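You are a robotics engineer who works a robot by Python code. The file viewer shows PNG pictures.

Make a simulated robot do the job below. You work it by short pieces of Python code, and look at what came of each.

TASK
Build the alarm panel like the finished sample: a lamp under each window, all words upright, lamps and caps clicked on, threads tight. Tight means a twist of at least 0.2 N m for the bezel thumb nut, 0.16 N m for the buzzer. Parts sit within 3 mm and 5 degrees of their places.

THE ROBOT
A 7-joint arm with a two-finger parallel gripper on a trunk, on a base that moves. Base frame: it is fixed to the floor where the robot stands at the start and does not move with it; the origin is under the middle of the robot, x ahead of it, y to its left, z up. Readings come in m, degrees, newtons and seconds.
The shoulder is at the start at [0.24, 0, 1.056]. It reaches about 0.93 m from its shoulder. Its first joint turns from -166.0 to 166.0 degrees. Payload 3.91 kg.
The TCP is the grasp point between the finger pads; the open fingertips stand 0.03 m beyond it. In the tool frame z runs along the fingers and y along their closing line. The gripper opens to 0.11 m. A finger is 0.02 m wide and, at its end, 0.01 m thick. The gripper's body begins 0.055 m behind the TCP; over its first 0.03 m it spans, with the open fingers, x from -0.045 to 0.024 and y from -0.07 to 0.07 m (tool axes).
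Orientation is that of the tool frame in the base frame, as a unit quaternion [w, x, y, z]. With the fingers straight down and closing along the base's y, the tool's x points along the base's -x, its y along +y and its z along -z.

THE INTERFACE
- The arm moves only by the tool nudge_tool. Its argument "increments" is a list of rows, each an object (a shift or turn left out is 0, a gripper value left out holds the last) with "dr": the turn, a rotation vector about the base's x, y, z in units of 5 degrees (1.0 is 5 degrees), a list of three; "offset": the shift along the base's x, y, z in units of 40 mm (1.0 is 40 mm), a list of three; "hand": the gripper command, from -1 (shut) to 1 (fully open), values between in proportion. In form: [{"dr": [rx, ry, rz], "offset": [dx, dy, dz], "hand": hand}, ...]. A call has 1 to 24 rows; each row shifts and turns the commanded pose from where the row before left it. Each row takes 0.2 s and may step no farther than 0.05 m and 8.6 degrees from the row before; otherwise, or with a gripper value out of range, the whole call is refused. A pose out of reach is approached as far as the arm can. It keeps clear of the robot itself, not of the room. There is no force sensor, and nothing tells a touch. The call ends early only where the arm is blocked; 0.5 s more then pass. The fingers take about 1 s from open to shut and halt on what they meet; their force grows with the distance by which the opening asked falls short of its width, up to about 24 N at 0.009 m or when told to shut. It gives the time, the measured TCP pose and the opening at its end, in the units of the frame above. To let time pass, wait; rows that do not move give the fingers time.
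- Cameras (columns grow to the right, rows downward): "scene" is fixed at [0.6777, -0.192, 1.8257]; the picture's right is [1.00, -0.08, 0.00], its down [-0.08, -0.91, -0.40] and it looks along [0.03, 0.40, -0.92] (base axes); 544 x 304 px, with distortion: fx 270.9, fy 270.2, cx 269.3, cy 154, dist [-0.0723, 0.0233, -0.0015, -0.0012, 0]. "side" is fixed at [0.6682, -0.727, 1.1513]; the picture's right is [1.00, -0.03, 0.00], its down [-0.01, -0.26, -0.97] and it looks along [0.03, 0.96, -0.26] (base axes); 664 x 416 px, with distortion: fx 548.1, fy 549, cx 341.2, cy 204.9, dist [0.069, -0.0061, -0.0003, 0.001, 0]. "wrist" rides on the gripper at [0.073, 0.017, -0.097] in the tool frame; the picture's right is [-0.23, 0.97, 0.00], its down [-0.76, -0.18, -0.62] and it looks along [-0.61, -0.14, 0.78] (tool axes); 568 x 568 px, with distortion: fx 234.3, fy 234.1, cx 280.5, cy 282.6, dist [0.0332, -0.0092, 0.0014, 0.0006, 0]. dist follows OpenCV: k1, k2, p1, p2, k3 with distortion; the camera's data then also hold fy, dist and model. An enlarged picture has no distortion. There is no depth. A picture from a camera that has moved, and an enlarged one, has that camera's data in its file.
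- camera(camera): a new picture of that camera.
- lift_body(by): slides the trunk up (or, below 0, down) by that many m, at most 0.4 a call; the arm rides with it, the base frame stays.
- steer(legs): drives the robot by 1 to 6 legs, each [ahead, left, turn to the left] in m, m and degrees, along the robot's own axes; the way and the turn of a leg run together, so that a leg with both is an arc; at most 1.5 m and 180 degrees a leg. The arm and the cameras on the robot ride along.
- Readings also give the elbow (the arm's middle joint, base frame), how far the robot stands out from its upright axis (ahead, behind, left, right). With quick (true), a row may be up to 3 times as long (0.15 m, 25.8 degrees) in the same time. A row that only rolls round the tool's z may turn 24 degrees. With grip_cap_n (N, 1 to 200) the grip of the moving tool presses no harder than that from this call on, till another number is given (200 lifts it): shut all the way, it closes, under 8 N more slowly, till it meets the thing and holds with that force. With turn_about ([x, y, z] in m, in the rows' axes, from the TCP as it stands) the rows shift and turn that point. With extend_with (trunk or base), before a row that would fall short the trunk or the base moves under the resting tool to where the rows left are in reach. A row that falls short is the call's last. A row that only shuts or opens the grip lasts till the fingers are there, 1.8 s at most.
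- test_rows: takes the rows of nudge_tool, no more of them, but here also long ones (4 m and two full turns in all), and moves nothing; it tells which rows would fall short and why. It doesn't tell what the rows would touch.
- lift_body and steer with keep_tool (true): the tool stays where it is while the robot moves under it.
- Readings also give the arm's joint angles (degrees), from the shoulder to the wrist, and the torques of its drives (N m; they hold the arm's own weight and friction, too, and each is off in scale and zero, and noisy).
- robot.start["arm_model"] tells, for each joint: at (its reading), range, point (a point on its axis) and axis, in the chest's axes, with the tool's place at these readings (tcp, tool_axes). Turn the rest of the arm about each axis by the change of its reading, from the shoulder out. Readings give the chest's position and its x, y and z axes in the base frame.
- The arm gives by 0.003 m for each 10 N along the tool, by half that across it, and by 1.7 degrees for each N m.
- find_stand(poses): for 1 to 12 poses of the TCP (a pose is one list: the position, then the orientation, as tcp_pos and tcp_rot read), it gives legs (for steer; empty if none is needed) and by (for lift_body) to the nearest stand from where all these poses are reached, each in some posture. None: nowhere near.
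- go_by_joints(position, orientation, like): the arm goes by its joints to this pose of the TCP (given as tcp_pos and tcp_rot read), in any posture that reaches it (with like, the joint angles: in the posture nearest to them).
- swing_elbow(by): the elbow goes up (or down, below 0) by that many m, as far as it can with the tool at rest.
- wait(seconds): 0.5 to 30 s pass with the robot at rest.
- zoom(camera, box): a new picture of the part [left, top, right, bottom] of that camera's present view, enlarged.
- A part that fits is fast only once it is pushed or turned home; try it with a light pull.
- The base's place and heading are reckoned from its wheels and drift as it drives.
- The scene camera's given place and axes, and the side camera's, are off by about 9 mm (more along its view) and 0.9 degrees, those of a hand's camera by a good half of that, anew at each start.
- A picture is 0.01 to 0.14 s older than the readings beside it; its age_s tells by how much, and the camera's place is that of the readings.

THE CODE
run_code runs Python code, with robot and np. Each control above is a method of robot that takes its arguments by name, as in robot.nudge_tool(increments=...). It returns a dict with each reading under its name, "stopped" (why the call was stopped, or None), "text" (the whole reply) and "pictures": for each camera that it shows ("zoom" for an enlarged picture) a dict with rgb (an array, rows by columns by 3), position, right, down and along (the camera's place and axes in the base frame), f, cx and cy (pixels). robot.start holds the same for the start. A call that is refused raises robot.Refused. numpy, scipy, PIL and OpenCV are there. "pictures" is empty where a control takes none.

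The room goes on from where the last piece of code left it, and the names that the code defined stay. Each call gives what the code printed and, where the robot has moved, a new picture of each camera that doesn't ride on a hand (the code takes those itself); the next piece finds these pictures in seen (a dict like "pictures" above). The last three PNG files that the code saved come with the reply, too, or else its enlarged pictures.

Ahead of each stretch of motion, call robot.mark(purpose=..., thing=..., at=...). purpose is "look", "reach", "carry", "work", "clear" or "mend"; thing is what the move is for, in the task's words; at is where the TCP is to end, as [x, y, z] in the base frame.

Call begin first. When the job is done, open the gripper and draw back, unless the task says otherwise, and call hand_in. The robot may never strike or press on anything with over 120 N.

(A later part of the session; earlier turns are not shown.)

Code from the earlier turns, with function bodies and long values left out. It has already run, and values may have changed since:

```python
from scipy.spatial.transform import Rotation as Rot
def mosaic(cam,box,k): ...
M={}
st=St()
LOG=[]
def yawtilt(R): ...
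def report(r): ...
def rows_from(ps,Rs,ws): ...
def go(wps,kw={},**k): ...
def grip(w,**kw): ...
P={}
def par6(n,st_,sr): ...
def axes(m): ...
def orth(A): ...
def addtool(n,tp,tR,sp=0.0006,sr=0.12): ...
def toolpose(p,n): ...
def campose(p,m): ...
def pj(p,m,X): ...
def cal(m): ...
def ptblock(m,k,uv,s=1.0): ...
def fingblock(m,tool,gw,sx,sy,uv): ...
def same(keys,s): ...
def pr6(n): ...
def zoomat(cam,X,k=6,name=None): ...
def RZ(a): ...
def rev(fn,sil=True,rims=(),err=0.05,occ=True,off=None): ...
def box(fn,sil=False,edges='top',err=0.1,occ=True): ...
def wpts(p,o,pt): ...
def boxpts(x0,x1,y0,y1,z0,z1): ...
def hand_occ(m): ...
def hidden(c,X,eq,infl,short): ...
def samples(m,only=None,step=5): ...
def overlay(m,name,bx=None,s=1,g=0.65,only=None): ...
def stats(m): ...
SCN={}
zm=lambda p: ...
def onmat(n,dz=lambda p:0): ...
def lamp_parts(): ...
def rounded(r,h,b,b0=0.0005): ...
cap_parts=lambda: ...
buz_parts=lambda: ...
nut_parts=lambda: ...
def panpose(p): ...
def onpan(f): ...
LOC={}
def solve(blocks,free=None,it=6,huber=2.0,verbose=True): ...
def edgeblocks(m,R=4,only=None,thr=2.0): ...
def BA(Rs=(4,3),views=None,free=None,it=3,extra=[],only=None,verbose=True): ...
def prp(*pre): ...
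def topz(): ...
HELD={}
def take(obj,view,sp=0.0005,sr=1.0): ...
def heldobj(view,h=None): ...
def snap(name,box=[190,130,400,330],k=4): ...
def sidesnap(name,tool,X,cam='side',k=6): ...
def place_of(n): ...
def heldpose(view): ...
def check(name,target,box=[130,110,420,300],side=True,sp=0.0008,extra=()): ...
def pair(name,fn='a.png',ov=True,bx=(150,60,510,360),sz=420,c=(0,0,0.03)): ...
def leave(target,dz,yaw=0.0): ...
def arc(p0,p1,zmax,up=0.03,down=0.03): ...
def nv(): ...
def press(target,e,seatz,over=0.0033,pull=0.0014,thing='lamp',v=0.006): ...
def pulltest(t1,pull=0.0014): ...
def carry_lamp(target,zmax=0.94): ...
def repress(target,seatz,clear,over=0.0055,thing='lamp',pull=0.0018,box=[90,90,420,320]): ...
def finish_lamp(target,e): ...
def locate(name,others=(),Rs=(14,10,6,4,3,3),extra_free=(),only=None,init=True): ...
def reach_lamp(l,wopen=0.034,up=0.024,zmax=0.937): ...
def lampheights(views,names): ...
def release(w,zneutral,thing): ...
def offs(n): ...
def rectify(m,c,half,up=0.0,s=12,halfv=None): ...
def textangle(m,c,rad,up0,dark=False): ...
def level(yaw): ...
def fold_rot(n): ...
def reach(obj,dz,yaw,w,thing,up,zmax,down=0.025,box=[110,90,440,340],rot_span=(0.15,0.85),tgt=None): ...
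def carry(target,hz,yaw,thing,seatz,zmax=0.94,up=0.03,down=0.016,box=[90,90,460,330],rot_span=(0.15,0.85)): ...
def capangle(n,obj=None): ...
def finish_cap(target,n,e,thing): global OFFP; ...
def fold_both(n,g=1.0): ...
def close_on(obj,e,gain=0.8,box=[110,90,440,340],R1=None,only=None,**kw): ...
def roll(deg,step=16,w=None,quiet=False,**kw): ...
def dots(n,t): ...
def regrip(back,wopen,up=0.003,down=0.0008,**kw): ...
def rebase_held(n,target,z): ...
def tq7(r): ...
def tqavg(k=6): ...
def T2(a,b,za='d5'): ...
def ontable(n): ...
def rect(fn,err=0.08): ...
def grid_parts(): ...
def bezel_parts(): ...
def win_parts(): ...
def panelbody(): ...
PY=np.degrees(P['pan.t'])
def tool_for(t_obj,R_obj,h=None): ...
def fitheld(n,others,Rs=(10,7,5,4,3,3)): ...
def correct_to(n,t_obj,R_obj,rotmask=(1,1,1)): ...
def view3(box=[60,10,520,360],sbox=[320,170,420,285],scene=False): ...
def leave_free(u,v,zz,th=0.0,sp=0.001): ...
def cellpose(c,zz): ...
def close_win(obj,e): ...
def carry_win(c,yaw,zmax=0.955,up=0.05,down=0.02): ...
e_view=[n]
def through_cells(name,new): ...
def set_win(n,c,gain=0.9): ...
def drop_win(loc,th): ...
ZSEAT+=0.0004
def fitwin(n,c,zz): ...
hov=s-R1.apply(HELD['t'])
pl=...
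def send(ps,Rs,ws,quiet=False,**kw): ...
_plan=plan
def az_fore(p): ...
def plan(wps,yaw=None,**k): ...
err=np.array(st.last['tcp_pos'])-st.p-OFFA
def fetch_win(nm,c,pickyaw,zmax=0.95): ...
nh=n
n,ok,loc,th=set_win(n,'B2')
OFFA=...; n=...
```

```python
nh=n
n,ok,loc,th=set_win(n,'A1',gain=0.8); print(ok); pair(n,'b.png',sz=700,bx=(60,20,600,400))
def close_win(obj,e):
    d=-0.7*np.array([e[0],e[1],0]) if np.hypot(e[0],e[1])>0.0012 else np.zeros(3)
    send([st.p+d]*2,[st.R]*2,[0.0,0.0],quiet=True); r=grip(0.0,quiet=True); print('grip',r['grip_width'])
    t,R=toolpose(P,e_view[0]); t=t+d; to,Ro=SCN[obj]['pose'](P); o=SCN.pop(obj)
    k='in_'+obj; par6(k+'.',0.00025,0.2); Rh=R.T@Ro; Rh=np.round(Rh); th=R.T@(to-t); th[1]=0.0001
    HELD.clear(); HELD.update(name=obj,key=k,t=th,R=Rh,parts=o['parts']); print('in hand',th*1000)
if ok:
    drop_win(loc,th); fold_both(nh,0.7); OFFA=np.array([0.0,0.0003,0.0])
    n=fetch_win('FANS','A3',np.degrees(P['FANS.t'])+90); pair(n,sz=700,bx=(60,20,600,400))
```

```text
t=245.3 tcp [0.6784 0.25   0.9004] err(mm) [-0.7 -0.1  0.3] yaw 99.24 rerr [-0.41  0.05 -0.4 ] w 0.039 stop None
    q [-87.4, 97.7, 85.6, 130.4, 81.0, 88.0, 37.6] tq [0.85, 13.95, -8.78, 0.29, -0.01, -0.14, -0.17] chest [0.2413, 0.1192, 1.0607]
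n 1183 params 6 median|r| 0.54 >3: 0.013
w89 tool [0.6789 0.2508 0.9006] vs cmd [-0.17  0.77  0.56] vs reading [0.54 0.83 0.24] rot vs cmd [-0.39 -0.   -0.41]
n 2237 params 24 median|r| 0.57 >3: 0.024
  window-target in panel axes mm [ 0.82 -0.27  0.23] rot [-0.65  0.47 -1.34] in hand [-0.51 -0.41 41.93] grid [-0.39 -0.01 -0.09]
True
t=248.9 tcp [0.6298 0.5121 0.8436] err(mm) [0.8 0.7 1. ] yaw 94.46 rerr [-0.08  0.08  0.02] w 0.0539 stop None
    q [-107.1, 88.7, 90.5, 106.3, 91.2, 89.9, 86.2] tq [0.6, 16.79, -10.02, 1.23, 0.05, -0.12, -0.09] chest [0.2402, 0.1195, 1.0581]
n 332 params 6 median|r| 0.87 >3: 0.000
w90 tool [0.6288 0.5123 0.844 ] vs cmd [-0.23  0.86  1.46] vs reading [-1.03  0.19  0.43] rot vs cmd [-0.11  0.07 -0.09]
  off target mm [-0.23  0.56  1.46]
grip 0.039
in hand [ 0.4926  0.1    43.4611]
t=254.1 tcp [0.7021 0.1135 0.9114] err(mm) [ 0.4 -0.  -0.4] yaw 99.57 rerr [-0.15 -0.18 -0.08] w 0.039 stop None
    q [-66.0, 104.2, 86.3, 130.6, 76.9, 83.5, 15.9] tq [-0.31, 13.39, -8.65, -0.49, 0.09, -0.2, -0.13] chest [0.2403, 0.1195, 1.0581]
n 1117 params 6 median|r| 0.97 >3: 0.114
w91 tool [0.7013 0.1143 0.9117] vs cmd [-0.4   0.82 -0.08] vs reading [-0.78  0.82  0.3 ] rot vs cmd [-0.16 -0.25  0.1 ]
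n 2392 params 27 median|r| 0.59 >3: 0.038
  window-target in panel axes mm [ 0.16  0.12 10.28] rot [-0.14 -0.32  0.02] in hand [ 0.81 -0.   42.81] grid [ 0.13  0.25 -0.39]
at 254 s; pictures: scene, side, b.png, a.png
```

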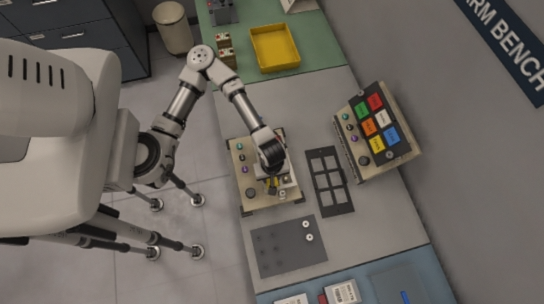

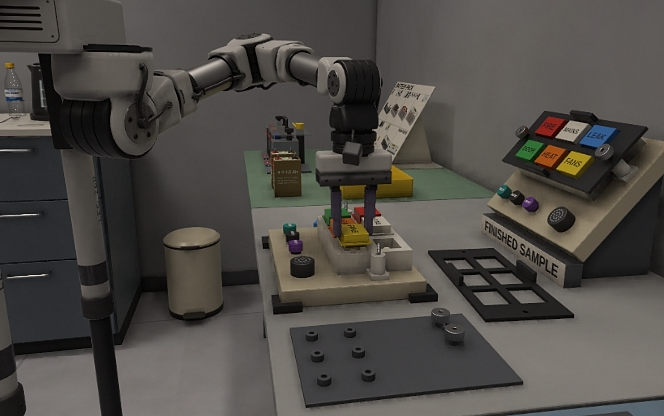

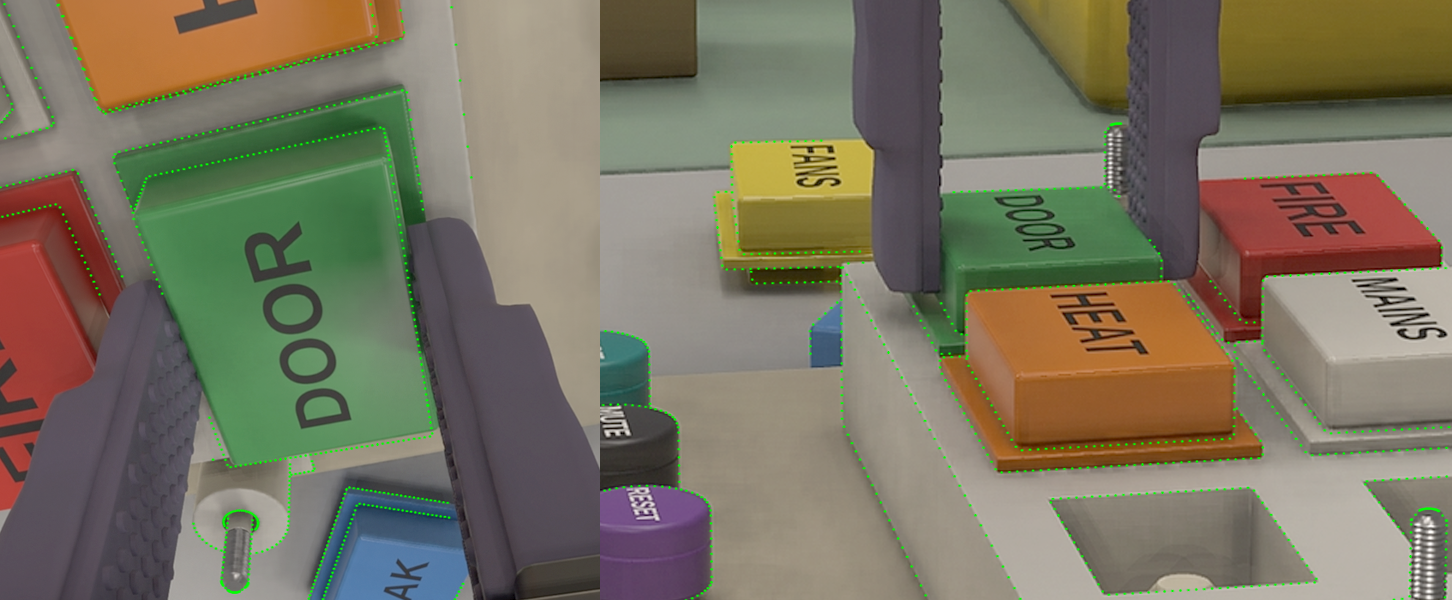

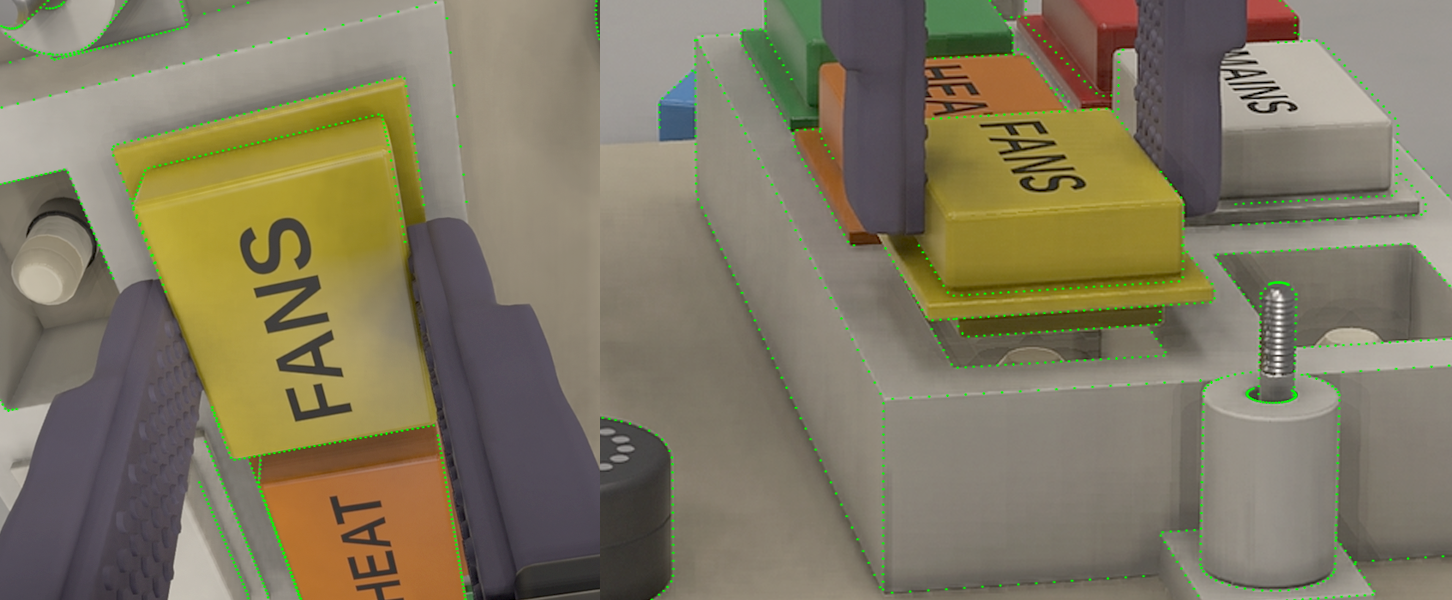

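```python
nh=n
n,ok,loc,th=set_win(n,'A3',gain=0.8); print(ok); pair(n,'b.png',sz=700,bx=(60,20,600,400))
if ok:
    drop_win(loc,th); OFFA=np.array([-0.0003,0.0006,0.0003])
    n=fetch_win('LEAK','B3',np.degrees(P['LEAK.t'])+90); pair(n,sz=700,bx=(60,20,600,400))
```

```text
t=255.1 tcp [0.7023 0.1129 0.9015] err(mm) [ 0.7 -0.5  0.8] yaw 99.57 rerr [-0.15 -0.18 -0.08] w 0.039 stop None
    q [-65.8, 103.5, 87.8, 130.9, 78.3, 82.7, 15.7] tq [0.5, 13.4, -7.73, -0.42, 0.05, -0.25, -0.13] chest [0.2402, 0.1195, 1.0581]
n 1192 params 6 median|r| 0.70 >3: 0.046
w92 tool [0.7016 0.1146 0.9012] vs cmd [0.03 1.19 0.52] vs reading [-0.66  1.67 -0.28] rot vs cmd [-0.2  -0.23  0.09]
n 2302 params 27 median|r| 0.63 >3: 0.038
  window-target in panel axes mm [ 0.22  0.17 -0.12] rot [-0.11 -0.25  0.01] in hand [ 0.74 -0.02 42.85] grid [ 0.08  0.29 -0.37]
True
t=258.8 tcp [0.6575 0.3949 0.842 ] err(mm) [-0.4 -0.9 -0.3] yaw 73.90 rerr [ 0.16 -0.02 -0.09] w 0.0538 stop None
    q [-101.4, 89.5, 91.8, 120.1, 91.5, 88.7, 87.1] tq [0.87, 15.01, -9.49, 1.32, 0.02, -0.16, -0.17] chest [0.2406, 0.1178, 1.0605]
n 214 params 6 median|r| 0.69 >3: 0.009
w93 tool [0.657  0.3955 0.8426] vs cmd [-0.93 -0.34  0.33] vs reading [-0.55  0.58  0.6 ] rot vs cmd [0.09 0.04 0.1 ]
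  off target mm [-0.63 -0.94  0.03]
grip 0.0389
in hand [-1.0241  0.1    42.0327]
t=263.6 tcp [0.7562 0.1217 0.9101] err(mm) [-1.3  0.4  0.1] yaw 99.41 rerr [-0.   -0.   -0.24] w 0.0389 stop None
    q [-61.6, 102.1, 88.1, 120.3, 78.5, 85.5, 22.0] tq [0.07, 14.39, -8.77, -0.61, -0.06, -0.03, -0.06] chest [0.2405, 0.1187, 1.0592]
n 1499 params 6 median|r| 0.63 >3: 0.059
w94 tool [0.7565 0.1229 0.9095] vs cmd [-0.92  1.65 -0.5 ] vs reading [ 0.35  1.24 -0.55] rot vs cmd [-0.05  0.06 -0.16]
n 2569 params 30 median|r| 0.53 >3: 0.040
  window-target in panel axes mm [-0.51  0.23  9.13] rot [-0.11 -0.02 -0.08] in hand [-0.15  0.08 41.9 ] grid [ 0.07  0.16 -0.39]
at 264 s; pictures: scene, side, b.png, a.png
```

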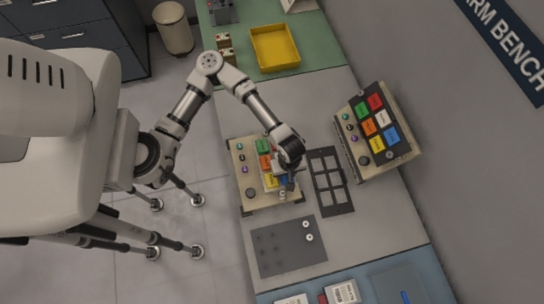

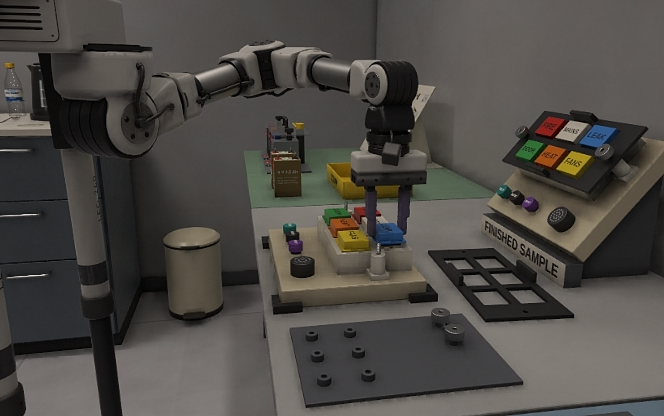

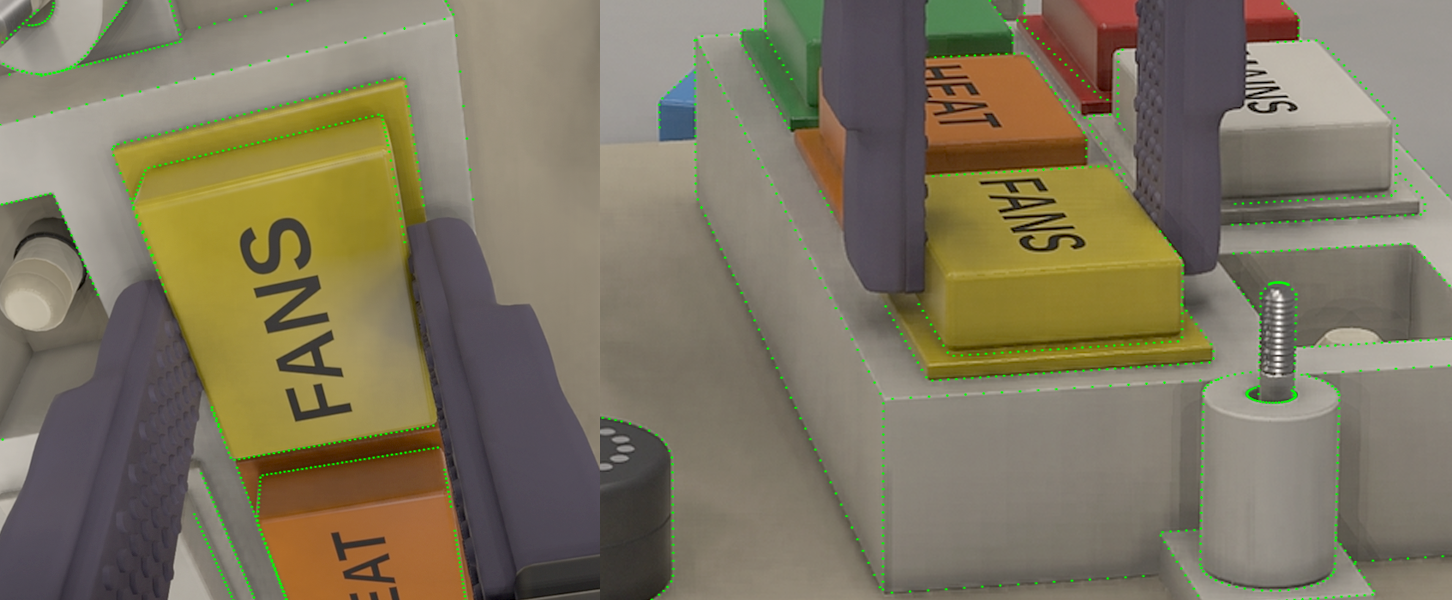

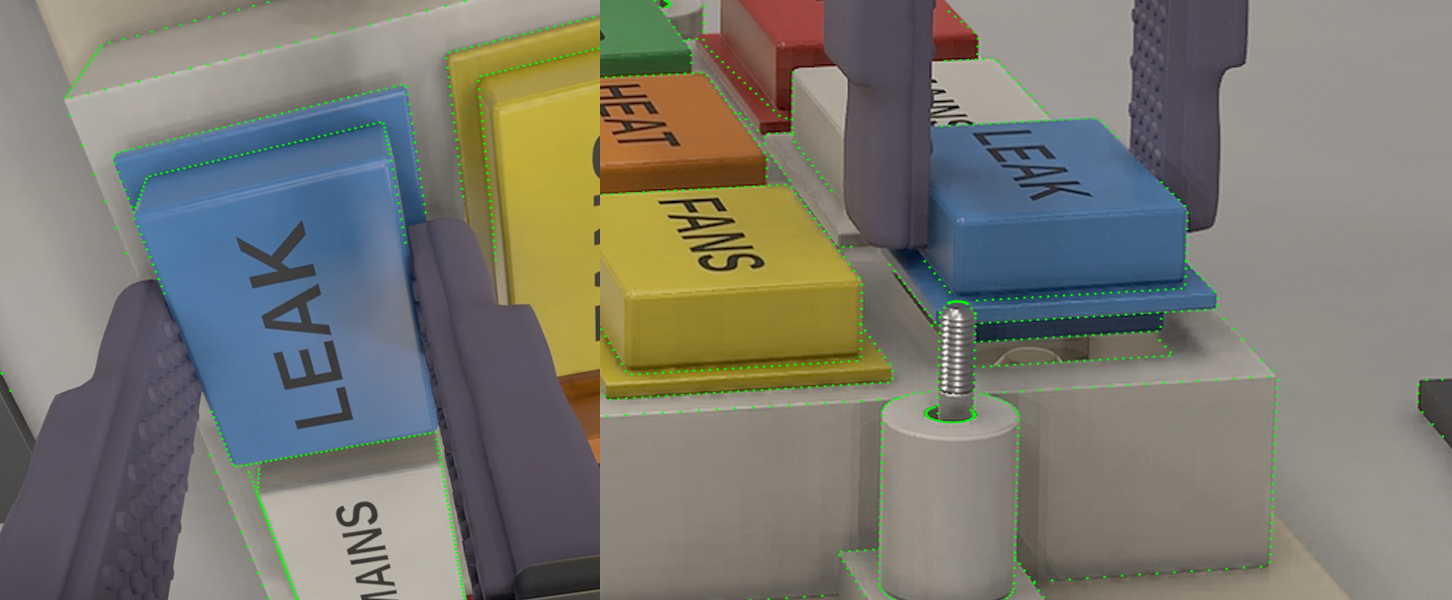

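```python
nh=n
n,ok,loc,th=set_win(n,'B3',gain=0.9); print(ok); pair(n,'b.png',sz=700,bx=(60,20,600,400))
if ok:
    drop_win(loc,th); OFFA=np.array([-0.0006,0.0008,0.0])
    t,R=SCN['bezel']['pose'](P); tgt=t+R@np.array([-P['bd.tu'],0,P['bd.th']-0.009+0.03]); by=np.degrees(P['bezel.t'])+90
    robot.mark(purpose='reach',thing='bezel',at=list(tgt))
    go([st.p+[0,0,0.018],st.p+[0.012,0,0.032],[0.825,0.115,0.925],tgt-OFFA+[-0.002,0,0.035],tgt-OFFA+[0,0,0.015],tgt-OFFA],v=0.03,yaw=by,R1=level(by),rot_span=(0.25,0.85),w=0.024,w_span=(0.35,1))
    n=nv(); m=snap(n,[60,20,480,360]); t,R=locate(n); e=t-tgt; print(e*1000); q=sidesnap('sd'+n,n,tgt-[0,0,0.03]); pair(n,sz=800,bx=(60,20,600,400))
```

```text
t=264.7 tcp [0.7583 0.1219 0.9002] err(mm) [0.3 0.7 0.1] yaw 99.41 rerr [-0.   -0.   -0.24] w 0.0389 stop None
    q [-61.2, 101.6, 89.3, 120.3, 79.6, 84.8, 21.8] tq [0.48, 14.36, -8.23, -0.51, 0.01, -0.11, -0.12] chest [0.2405, 0.1187, 1.0593]
n 1485 params 6 median|r| 0.49 >3: 0.051
w95 tool [0.7575 0.1221 0.9004] vs cmd [-0.44  0.94  0.26] vs reading [-0.78  0.21  0.18] rot vs cmd [-0.    0.06 -0.16]
n 2428 params 30 median|r| 0.56 >3: 0.042
  window-target in panel axes mm [ 0.41 -0.62  0.05] rot [-0.07  0.06 -0.09] in hand [-0.16  0.07 41.84] grid [ 0.06  0.13 -0.39]
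True
t=267.8 tcp [0.8669 0.1112 0.8462] err(mm) [-1.4 -0.   1.5] yaw 96.49 rerr [-0.09  0.24  0.19] w 0.0241 stop None
    q [-47.7, 96.1, 96.6, 97.6, 84.5, 82.8, 34.3] tq [-0.49, 18.07, -9.82, 0.46, 0.07, -0.18, -0.03] chest [0.2405, 0.1187, 1.0592]
n 985 params 6 median|r| 0.56 >3: 0.036
w96 tool [0.8668 0.112  0.8457] vs cmd [-1.5   0.75  0.97] vs reading [-0.12  0.77 -0.51] rot vs cmd [-0.17  0.42  0.07]
[-0.8987 -0.0547  0.9745]
at 268 s; pictures: scene, side, b.png, a.png
```

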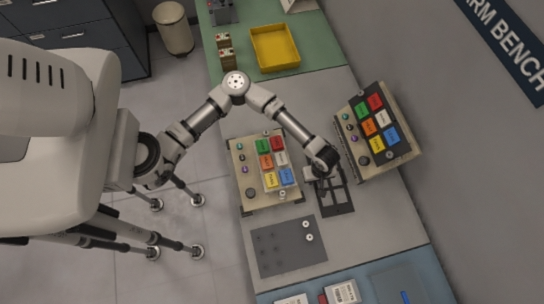

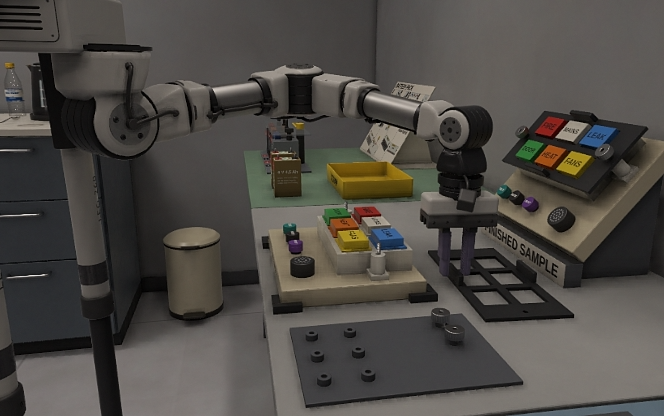

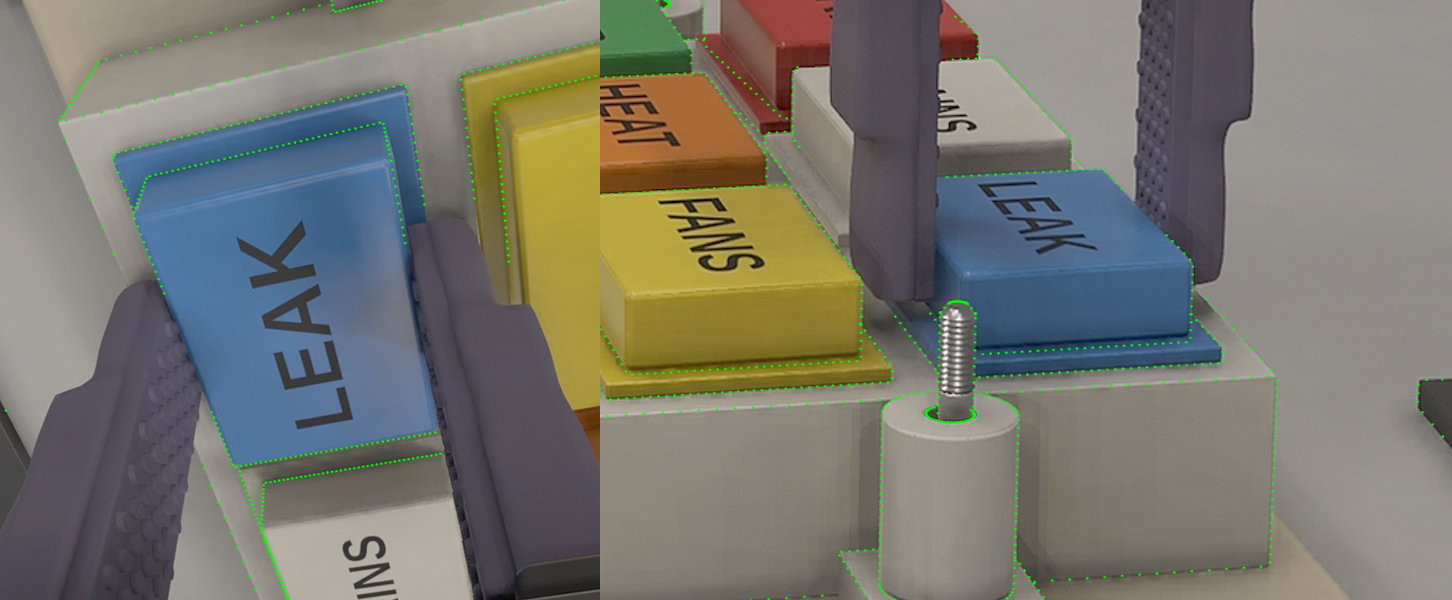

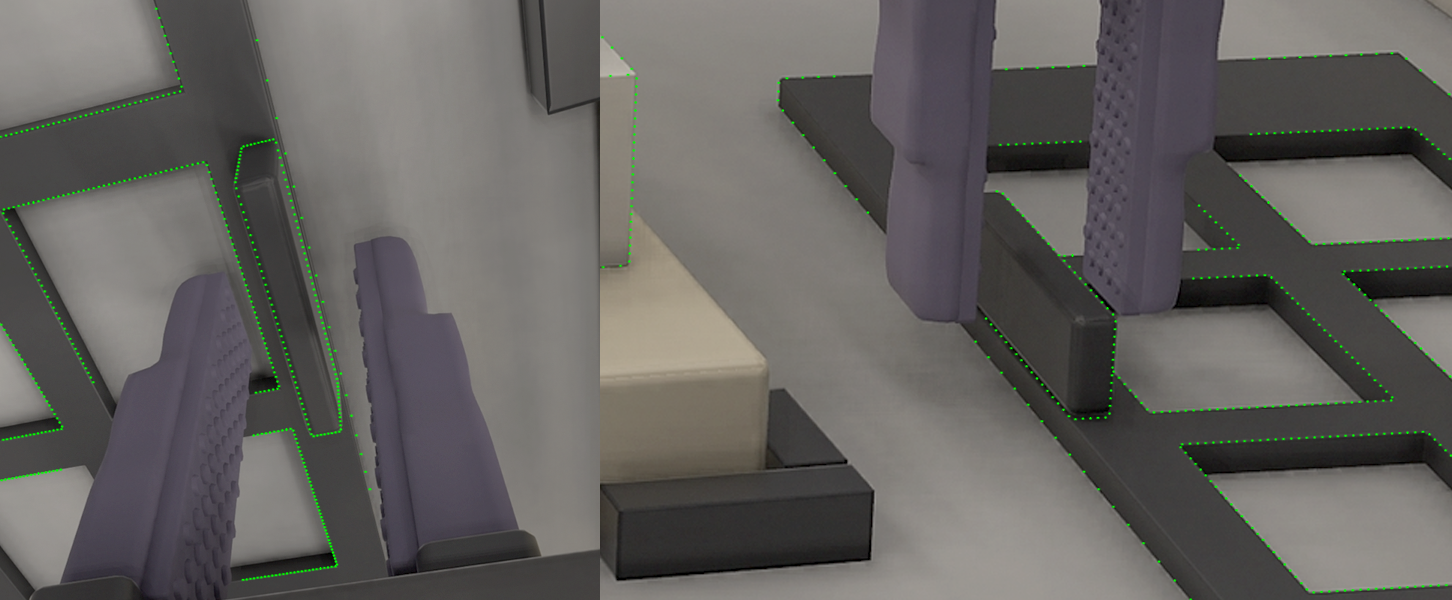

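```python
p=st.p+[0.0008,0,-0.0014]
send([p,p],[st.R]*2,[None,0.0],quiet=True); r=grip(0.0)
n=nv(); m=snap(n,[60,20,480,360]); locate(n); take('bezel',n,sp=0.001,sr=2.0)
robot.mark(purpose='carry',thing='bezel',at=[0.659,0.177,0.911])
go([st.p+[0,0,0.035]],v=0.01)
n=nv(); m=snap(n,[20,20,520,360])
q=mosaic('side',[420,215,590,325],6); q.update(tool=n,gw=m['gw'],scn=dict(m['scn'])); M['sd'+n]=q
overlay(q,'b.png'); overlay(m,'a.png',[0,0,m['rgb'].shape[1],m['rgb'].shape[0]],0.6)
```

```text
t=269.0 tcp [0.8689 0.1113 0.8449] err(mm) [-0.2  0.1  1.6] yaw 96.49 rerr [ 0.01 -0.16  0.19] w 0.0073 stop None
    q [-47.8, 96.1, 96.7, 97.9, 85.0, 82.3, 34.2] tq [0.54, 17.86, -9.96, 0.26, 0.08, -0.05, -0.11] chest [0.2405, 0.1187, 1.0592]
n 858 params 6 median|r| 0.49 >3: 0.044
w97 tool [0.8677 0.1121 0.8448] vs cmd [-1.37  0.92  1.47] vs reading [-1.19  0.84 -0.11] rot vs cmd [-0.18 -0.18  0.05]
in hand [  0.02 -59.78  44.39]
t=270.3 tcp [0.8692 0.1107 0.879 ] err(mm) [ 0.1 -0.5  0.7] yaw 96.49 rerr [-0.08 -0.09  0.19] w 0.0073 stop None
    q [-48.0, 98.6, 93.9, 97.4, 82.0, 84.9, 34.7] tq [-0.22, 17.91, -10.77, 0.42, 0.02, -0.12, -0.06] chest [0.2406, 0.1187, 1.0592]
at 270 s; pictures: scene, side, b.png, a.png
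```

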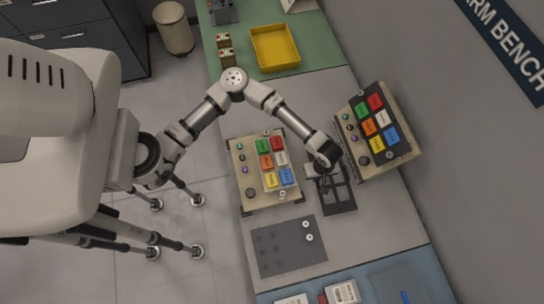

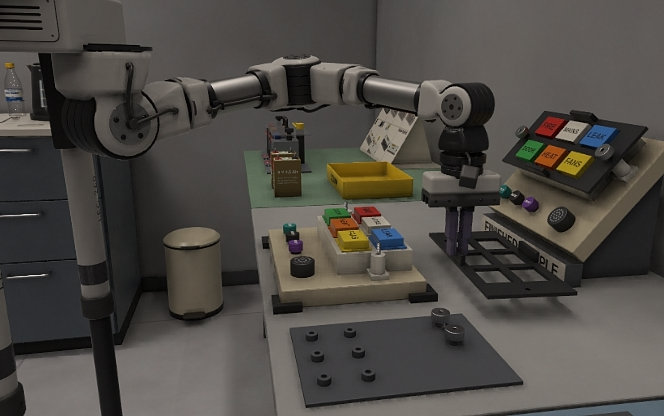

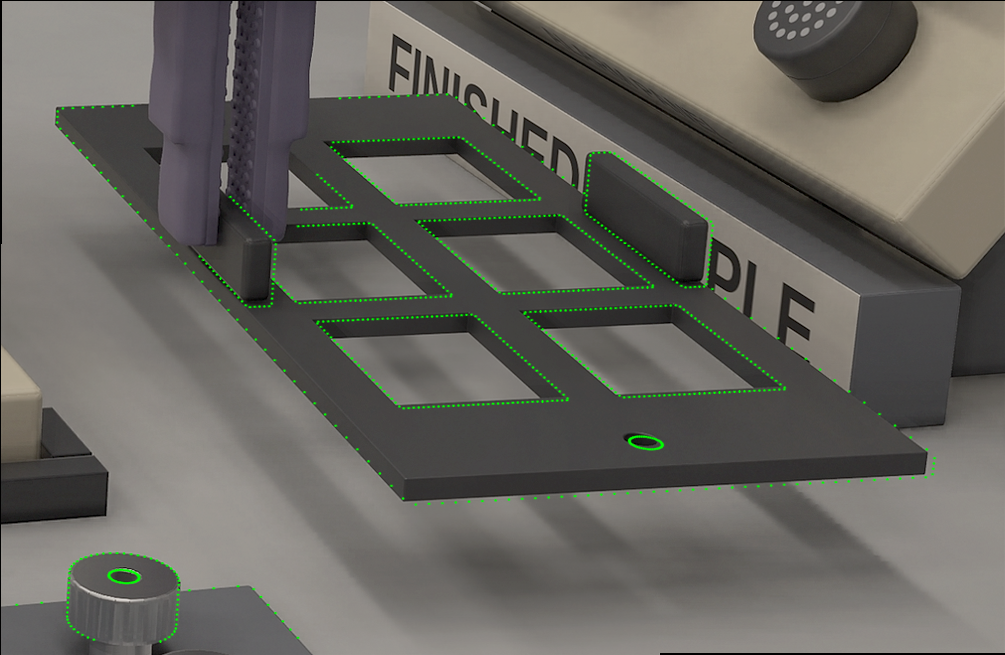

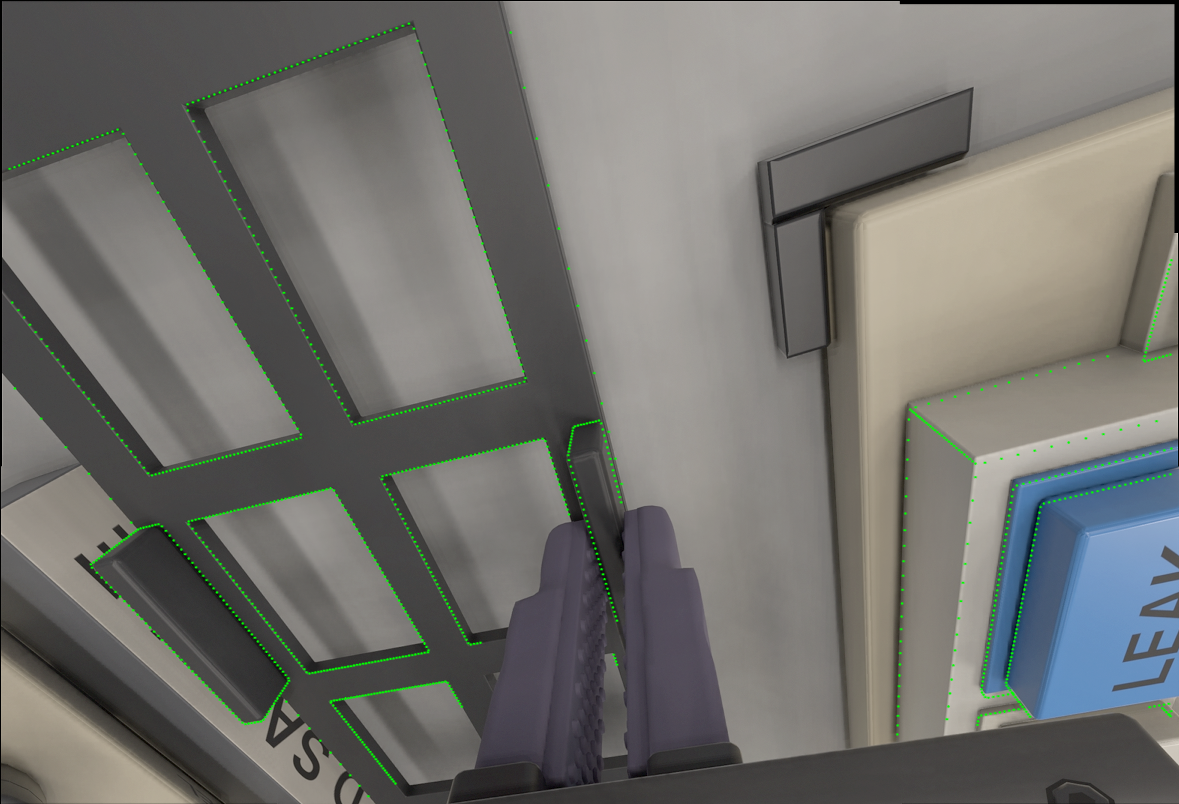

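```python
locate(n,only=lambda k:k!='bezel'); BA((10,7,5,4,3),views=[n,'sd'+n],free=lambda k:k.startswith((n+'.',HELD['key']+'.'))); pr6(HELD['key']+'.')
OFFA=np.array([-0.0008,0.0008,0.0005])
t,R=panpose(P); tp,tR=tool_for(t+[0,0,P['stud.h']+0.007],R); y1=yawtilt(tR)[0]; print(tp,yawtilt(tR))
p0=st.p.copy()
go([p0+[-0.002,0,0.04],[0.835,0.122,0.952],[0.76,0.146,0.958],tp-OFFA+[0.012,-0.004,0.012],tp-OFFA],v=0.026,yaw=y1,R1=level(y1),rot_span=(0.2,0.9))
n,o=view3(box=[20,20,520,360],sbox=[315,185,430,275],scene=True); t,R=fitheld(n,o)
overlay(M['sd'+n],'b.png',[0,0,M['sd'+n]['rgb'].shape[1],M['sd'+n]['rgb'].shape[0]],1.4); overlay(M[n],'a.png',[0,0,M[n]['rgb'].shape[1],M[n]['rgb'].shape[0]],0.6); q2=M['sc'+n]; overlay(q2,'c.png',[0,0,q2['rgb'].shape[1],q2['rgb'].shape[0]],1.5,g=0.7)
```

```text
n 222 params 6 median|r| 0.86 >3: 0.099
w98 tool [0.8664 0.1131 0.8764] vs cmd [-2.69  1.85 -1.88] vs reading [-2.81  2.37 -2.56] rot vs cmd [-0.37 -0.12 -0.14]
n 1570 params 12 median|r| 0.75 >3: 0.069
in_bezel_w97. [ 0.13  0.42 -0.91] [-0.84 -0.13 -0.04] sig [0.03 0.03 0.05] [0.03 0.03 0.02]
[0.6586 0.1773 0.9349] (np.float64(99.65239370921596), array([-0.1562, -1.0317]))
t=273.8 tcp [0.6596 0.1769 0.9333] err(mm) [ 0.2  0.4 -1.1] yaw 99.24 rerr [ 0.31  0.19 -0.41] w 0.0073 stop None
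    q [-80.7, 103.1, 79.8, 136.3, 73.7, 87.8, 24.1] tq [0.31, 13.19, -8.28, -0.7, -0.05, -0.07, -0.13] chest [0.2417, 0.1194, 1.0565]
n 381 params 6 median|r| 0.82 >3: 0.031
w99 tool [0.659  0.1774 0.9336] vs cmd [-0.38  0.94 -0.74] vs reading [-0.6   0.55  0.33] rot vs cmd [ 0.39  0.34 -0.28]
n 2920 params 12 median|r| 0.72 >3: 0.022
part in panel axes: t mm [-0.27  0.57 59.62] rot deg [ 0.47  0.46 -0.29]
  hole 1 [0.37 0.57 5.32]
  hole -1 [-0.91  0.58  3.26]
in_w99. [ 0.05  0.05 -0.08] [-0.25  0.04 -0.  ] sig [0.02 0.02 0.03] [0.03 0.02 0.01]
tool-cmd [-0.69  1.08 -0.29]
at 274 s; pictures: scene, side, b.png, a.png, c.png
```

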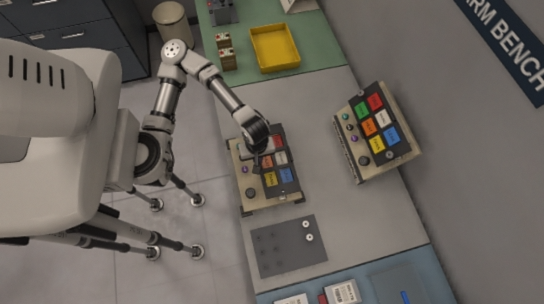

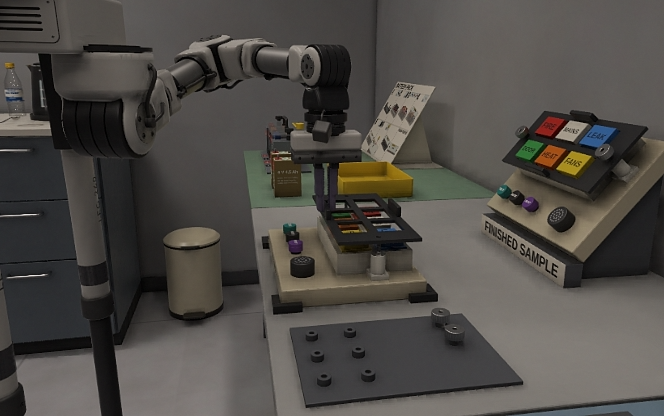

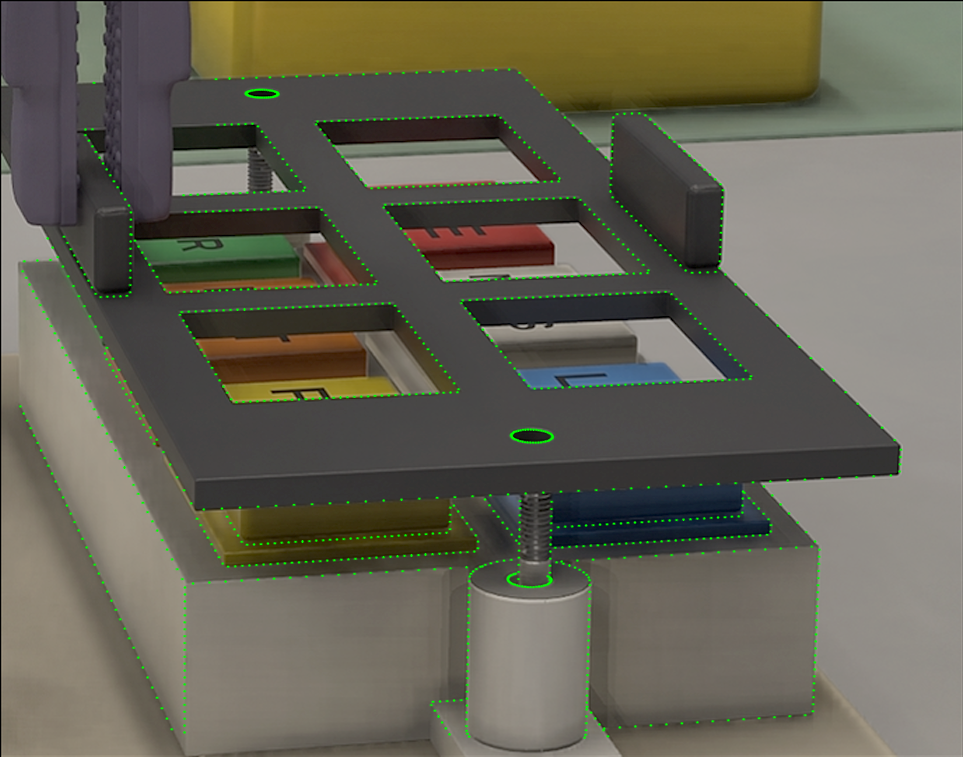

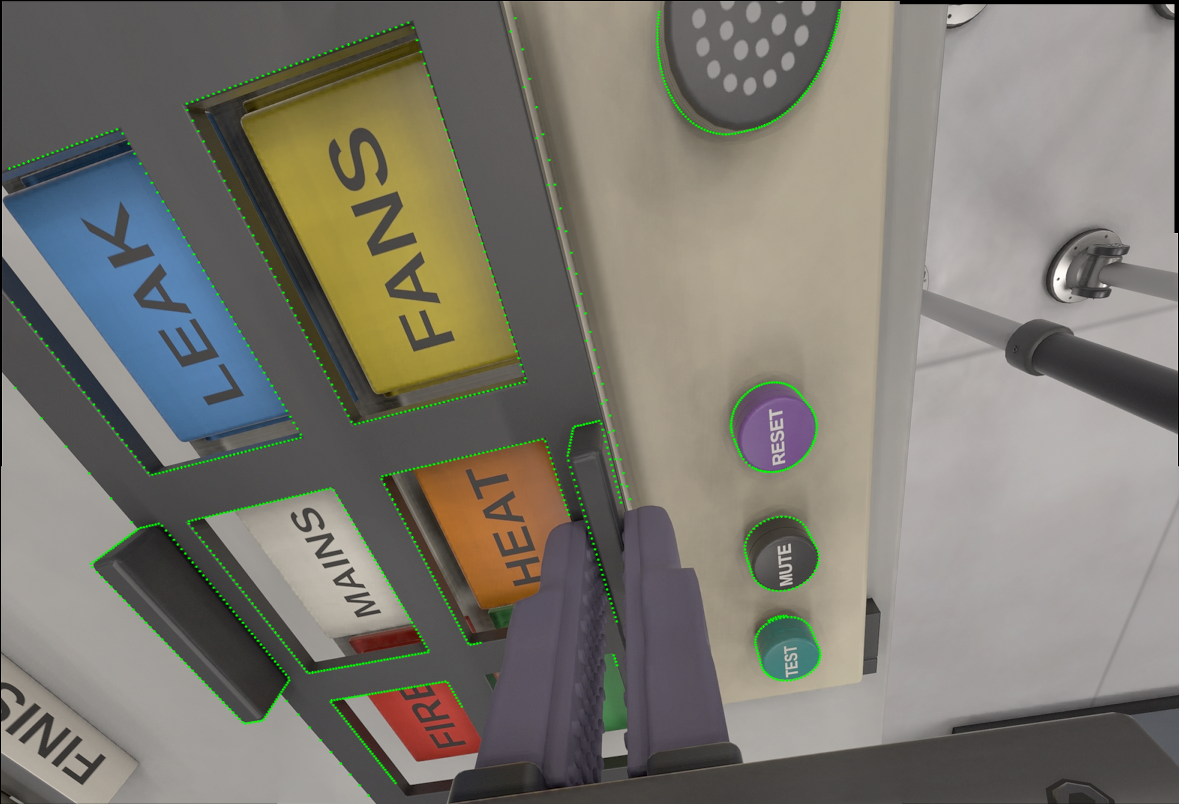

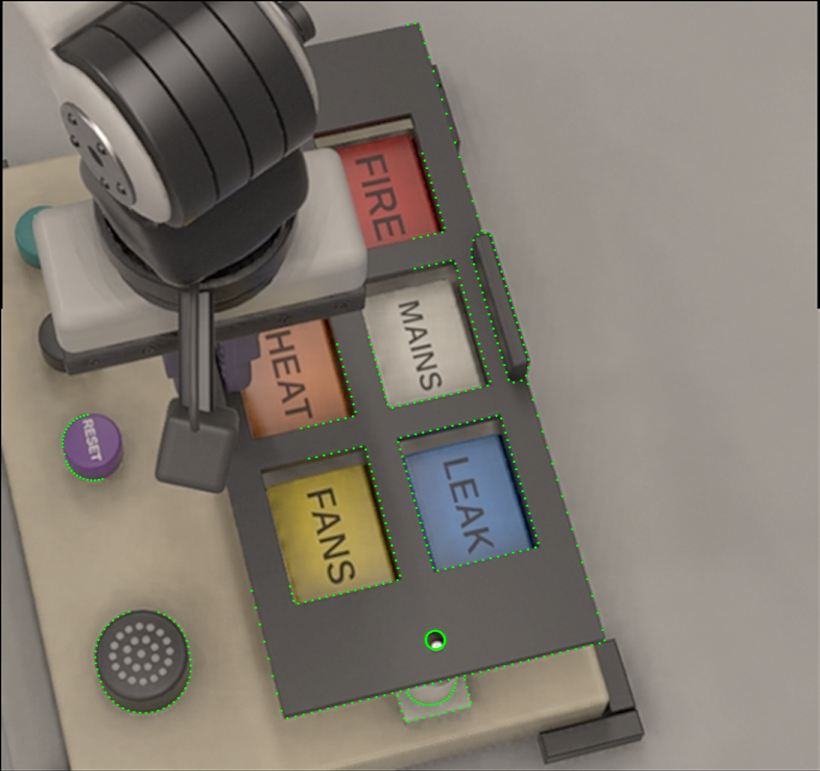

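```python
CELL=dict(FIRE='B1',MAINS='B2',LEAK='B3',DOOR='A1',HEAT='A2',FANS='A3')
for k,c in CELL.items(): print(k,np.round((np.array([P[k+'.pu'],P[k+'.pv']])-LOC[c](P)[:2])*1000,1),round(np.degrees(P[k+'.pt']),1))
tp_,Rp=panpose(P)
p1,R1=correct_to(n,tp_+Rp@np.array([0.0001,0.0002,0.0465]),Rp@RZ(np.radians(-0.1)),(0.85,0.85,1))
go([np.r_[p1[:2],st.p[2]-0.0025],p1],v=0.0035,R1=R1,rot_span=(0,0.4))
n,o=view3(box=[20,20,520,360],sbox=[315,195,430,280]); t,R=fitheld(n,o)
overlay(M['sd'+n],'b.png',[0,0,M['sd'+n]['rgb'].shape[1],M['sd'+n]['rgb'].shape[0]],1.4,only=lambda k:k=='bezel')
```

```text
FIRE [-1.  -0.7] 4.4
MAINS [-0.1  1.5] -0.4
LEAK [ 0.1 -0.5] -0.1
DOOR [ 1.  -0.5] -1.2
HEAT [-0.2  1.1] -0.1
FANS [-0.2  0.1] 0.0
t=275.4 tcp [0.6589 0.176  0.9208] err(mm) [-0.6 -0.3 -0. ] yaw 99.90 rerr [ 0.05 -0.06  0.06] w 0.0073 stop None
    q [-81.0, 102.0, 81.8, 137.2, 76.2, 86.2, 23.5] tq [0.02, 12.32, -7.9, -0.49, 0.2, -0.22, -0.08] chest [0.2417, 0.1194, 1.0565]
n 526 params 6 median|r| 0.74 >3: 0.049
w100 tool [0.6589 0.1776 0.9201] vs cmd [-0.63  1.29 -0.73] vs reading [-0.05  1.55 -0.7 ] rot vs cmd [ 0.01 -0.07  0.04]
n 2468 params 12 median|r| 0.63 >3: 0.028
part in panel axes: t mm [ 0.3   0.44 46.35] rot deg [-0.21 -0.01  0.26]
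  hole 1 [-0.27  0.44 -9.45]
  hole -1 [ 0.86  0.44 -8.52]
in_w100. [ 0.05  0.08 -0.12] [-0.32  0.05 -0.04] sig [0.02 0.02 0.03] [0.03 0.02 0.02]
tool-cmd [-0.6   1.21 -0.64]
at 275 s; pictures: scene, side, b.png
```

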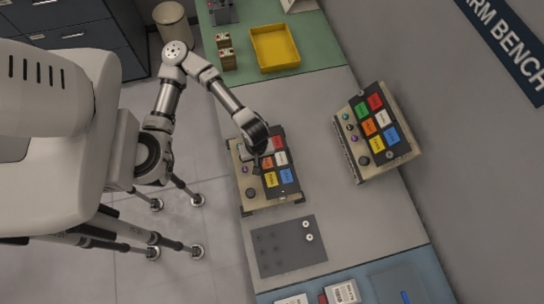

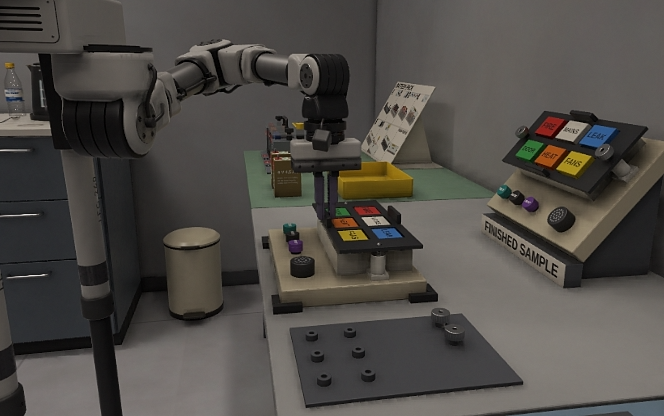

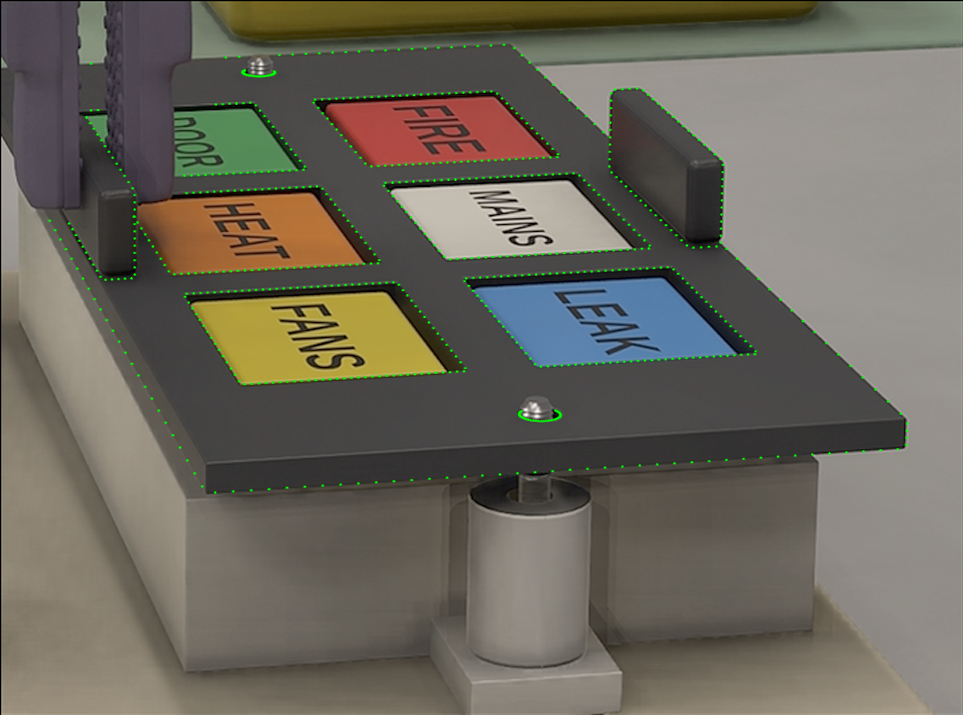

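```python
go([st.p+[-0.0002,-0.0002,-0.0089]],v=0.0035,R1=Rot.from_rotvec([0,0,np.radians(-0.15)])*st.R)
n,o=view3(box=[20,20,520,360],sbox=[315,195,430,280]); t,R=fitheld(n,o)
overlay(M['sd'+n],'b.png',[0,0,M['sd'+n]['rgb'].shape[1],M['sd'+n]['rgb'].shape[0]],1.4,only=lambda k:k=='bezel')
```

```text
t=276.4 tcp [0.659  0.1757 0.9122] err(mm) [-0.3 -0.4  0.3] yaw 99.82 rerr [0.2  0.12 0.12] w 0.0073 stop None
    q [-80.9, 101.5, 83.1, 137.5, 77.4, 85.6, 23.2] tq [0.4, 12.49, -8.22, -0.47, 0.16, -0.21, -0.11] chest [0.2417, 0.1194, 1.0565]
n 699 params 6 median|r| 0.48 >3: 0.034
w101 tool [0.6585 0.1775 0.912 ] vs cmd [-0.78  1.42  0.11] vs reading [-0.5   1.78 -0.16] rot vs cmd [ 0.04 -0.09  0.16]
n 2181 params 12 median|r| 0.51 >3: 0.024
part in panel axes: t mm [-0.11  0.48 38.23] rot deg [-0.16  0.02  0.25]
  hole 1 [ -0.65   0.48 -17.45]
  hole -1 [  0.42   0.48 -16.74]
in_w101. [ 0.03  0.15 -0.03] [-0.32  0.07 -0.05] sig [0.02 0.02 0.04] [0.03 0.02 0.01]
tool-cmd [-0.71  1.34  0.26]
at 276 s; pictures: scene, side, b.png
```

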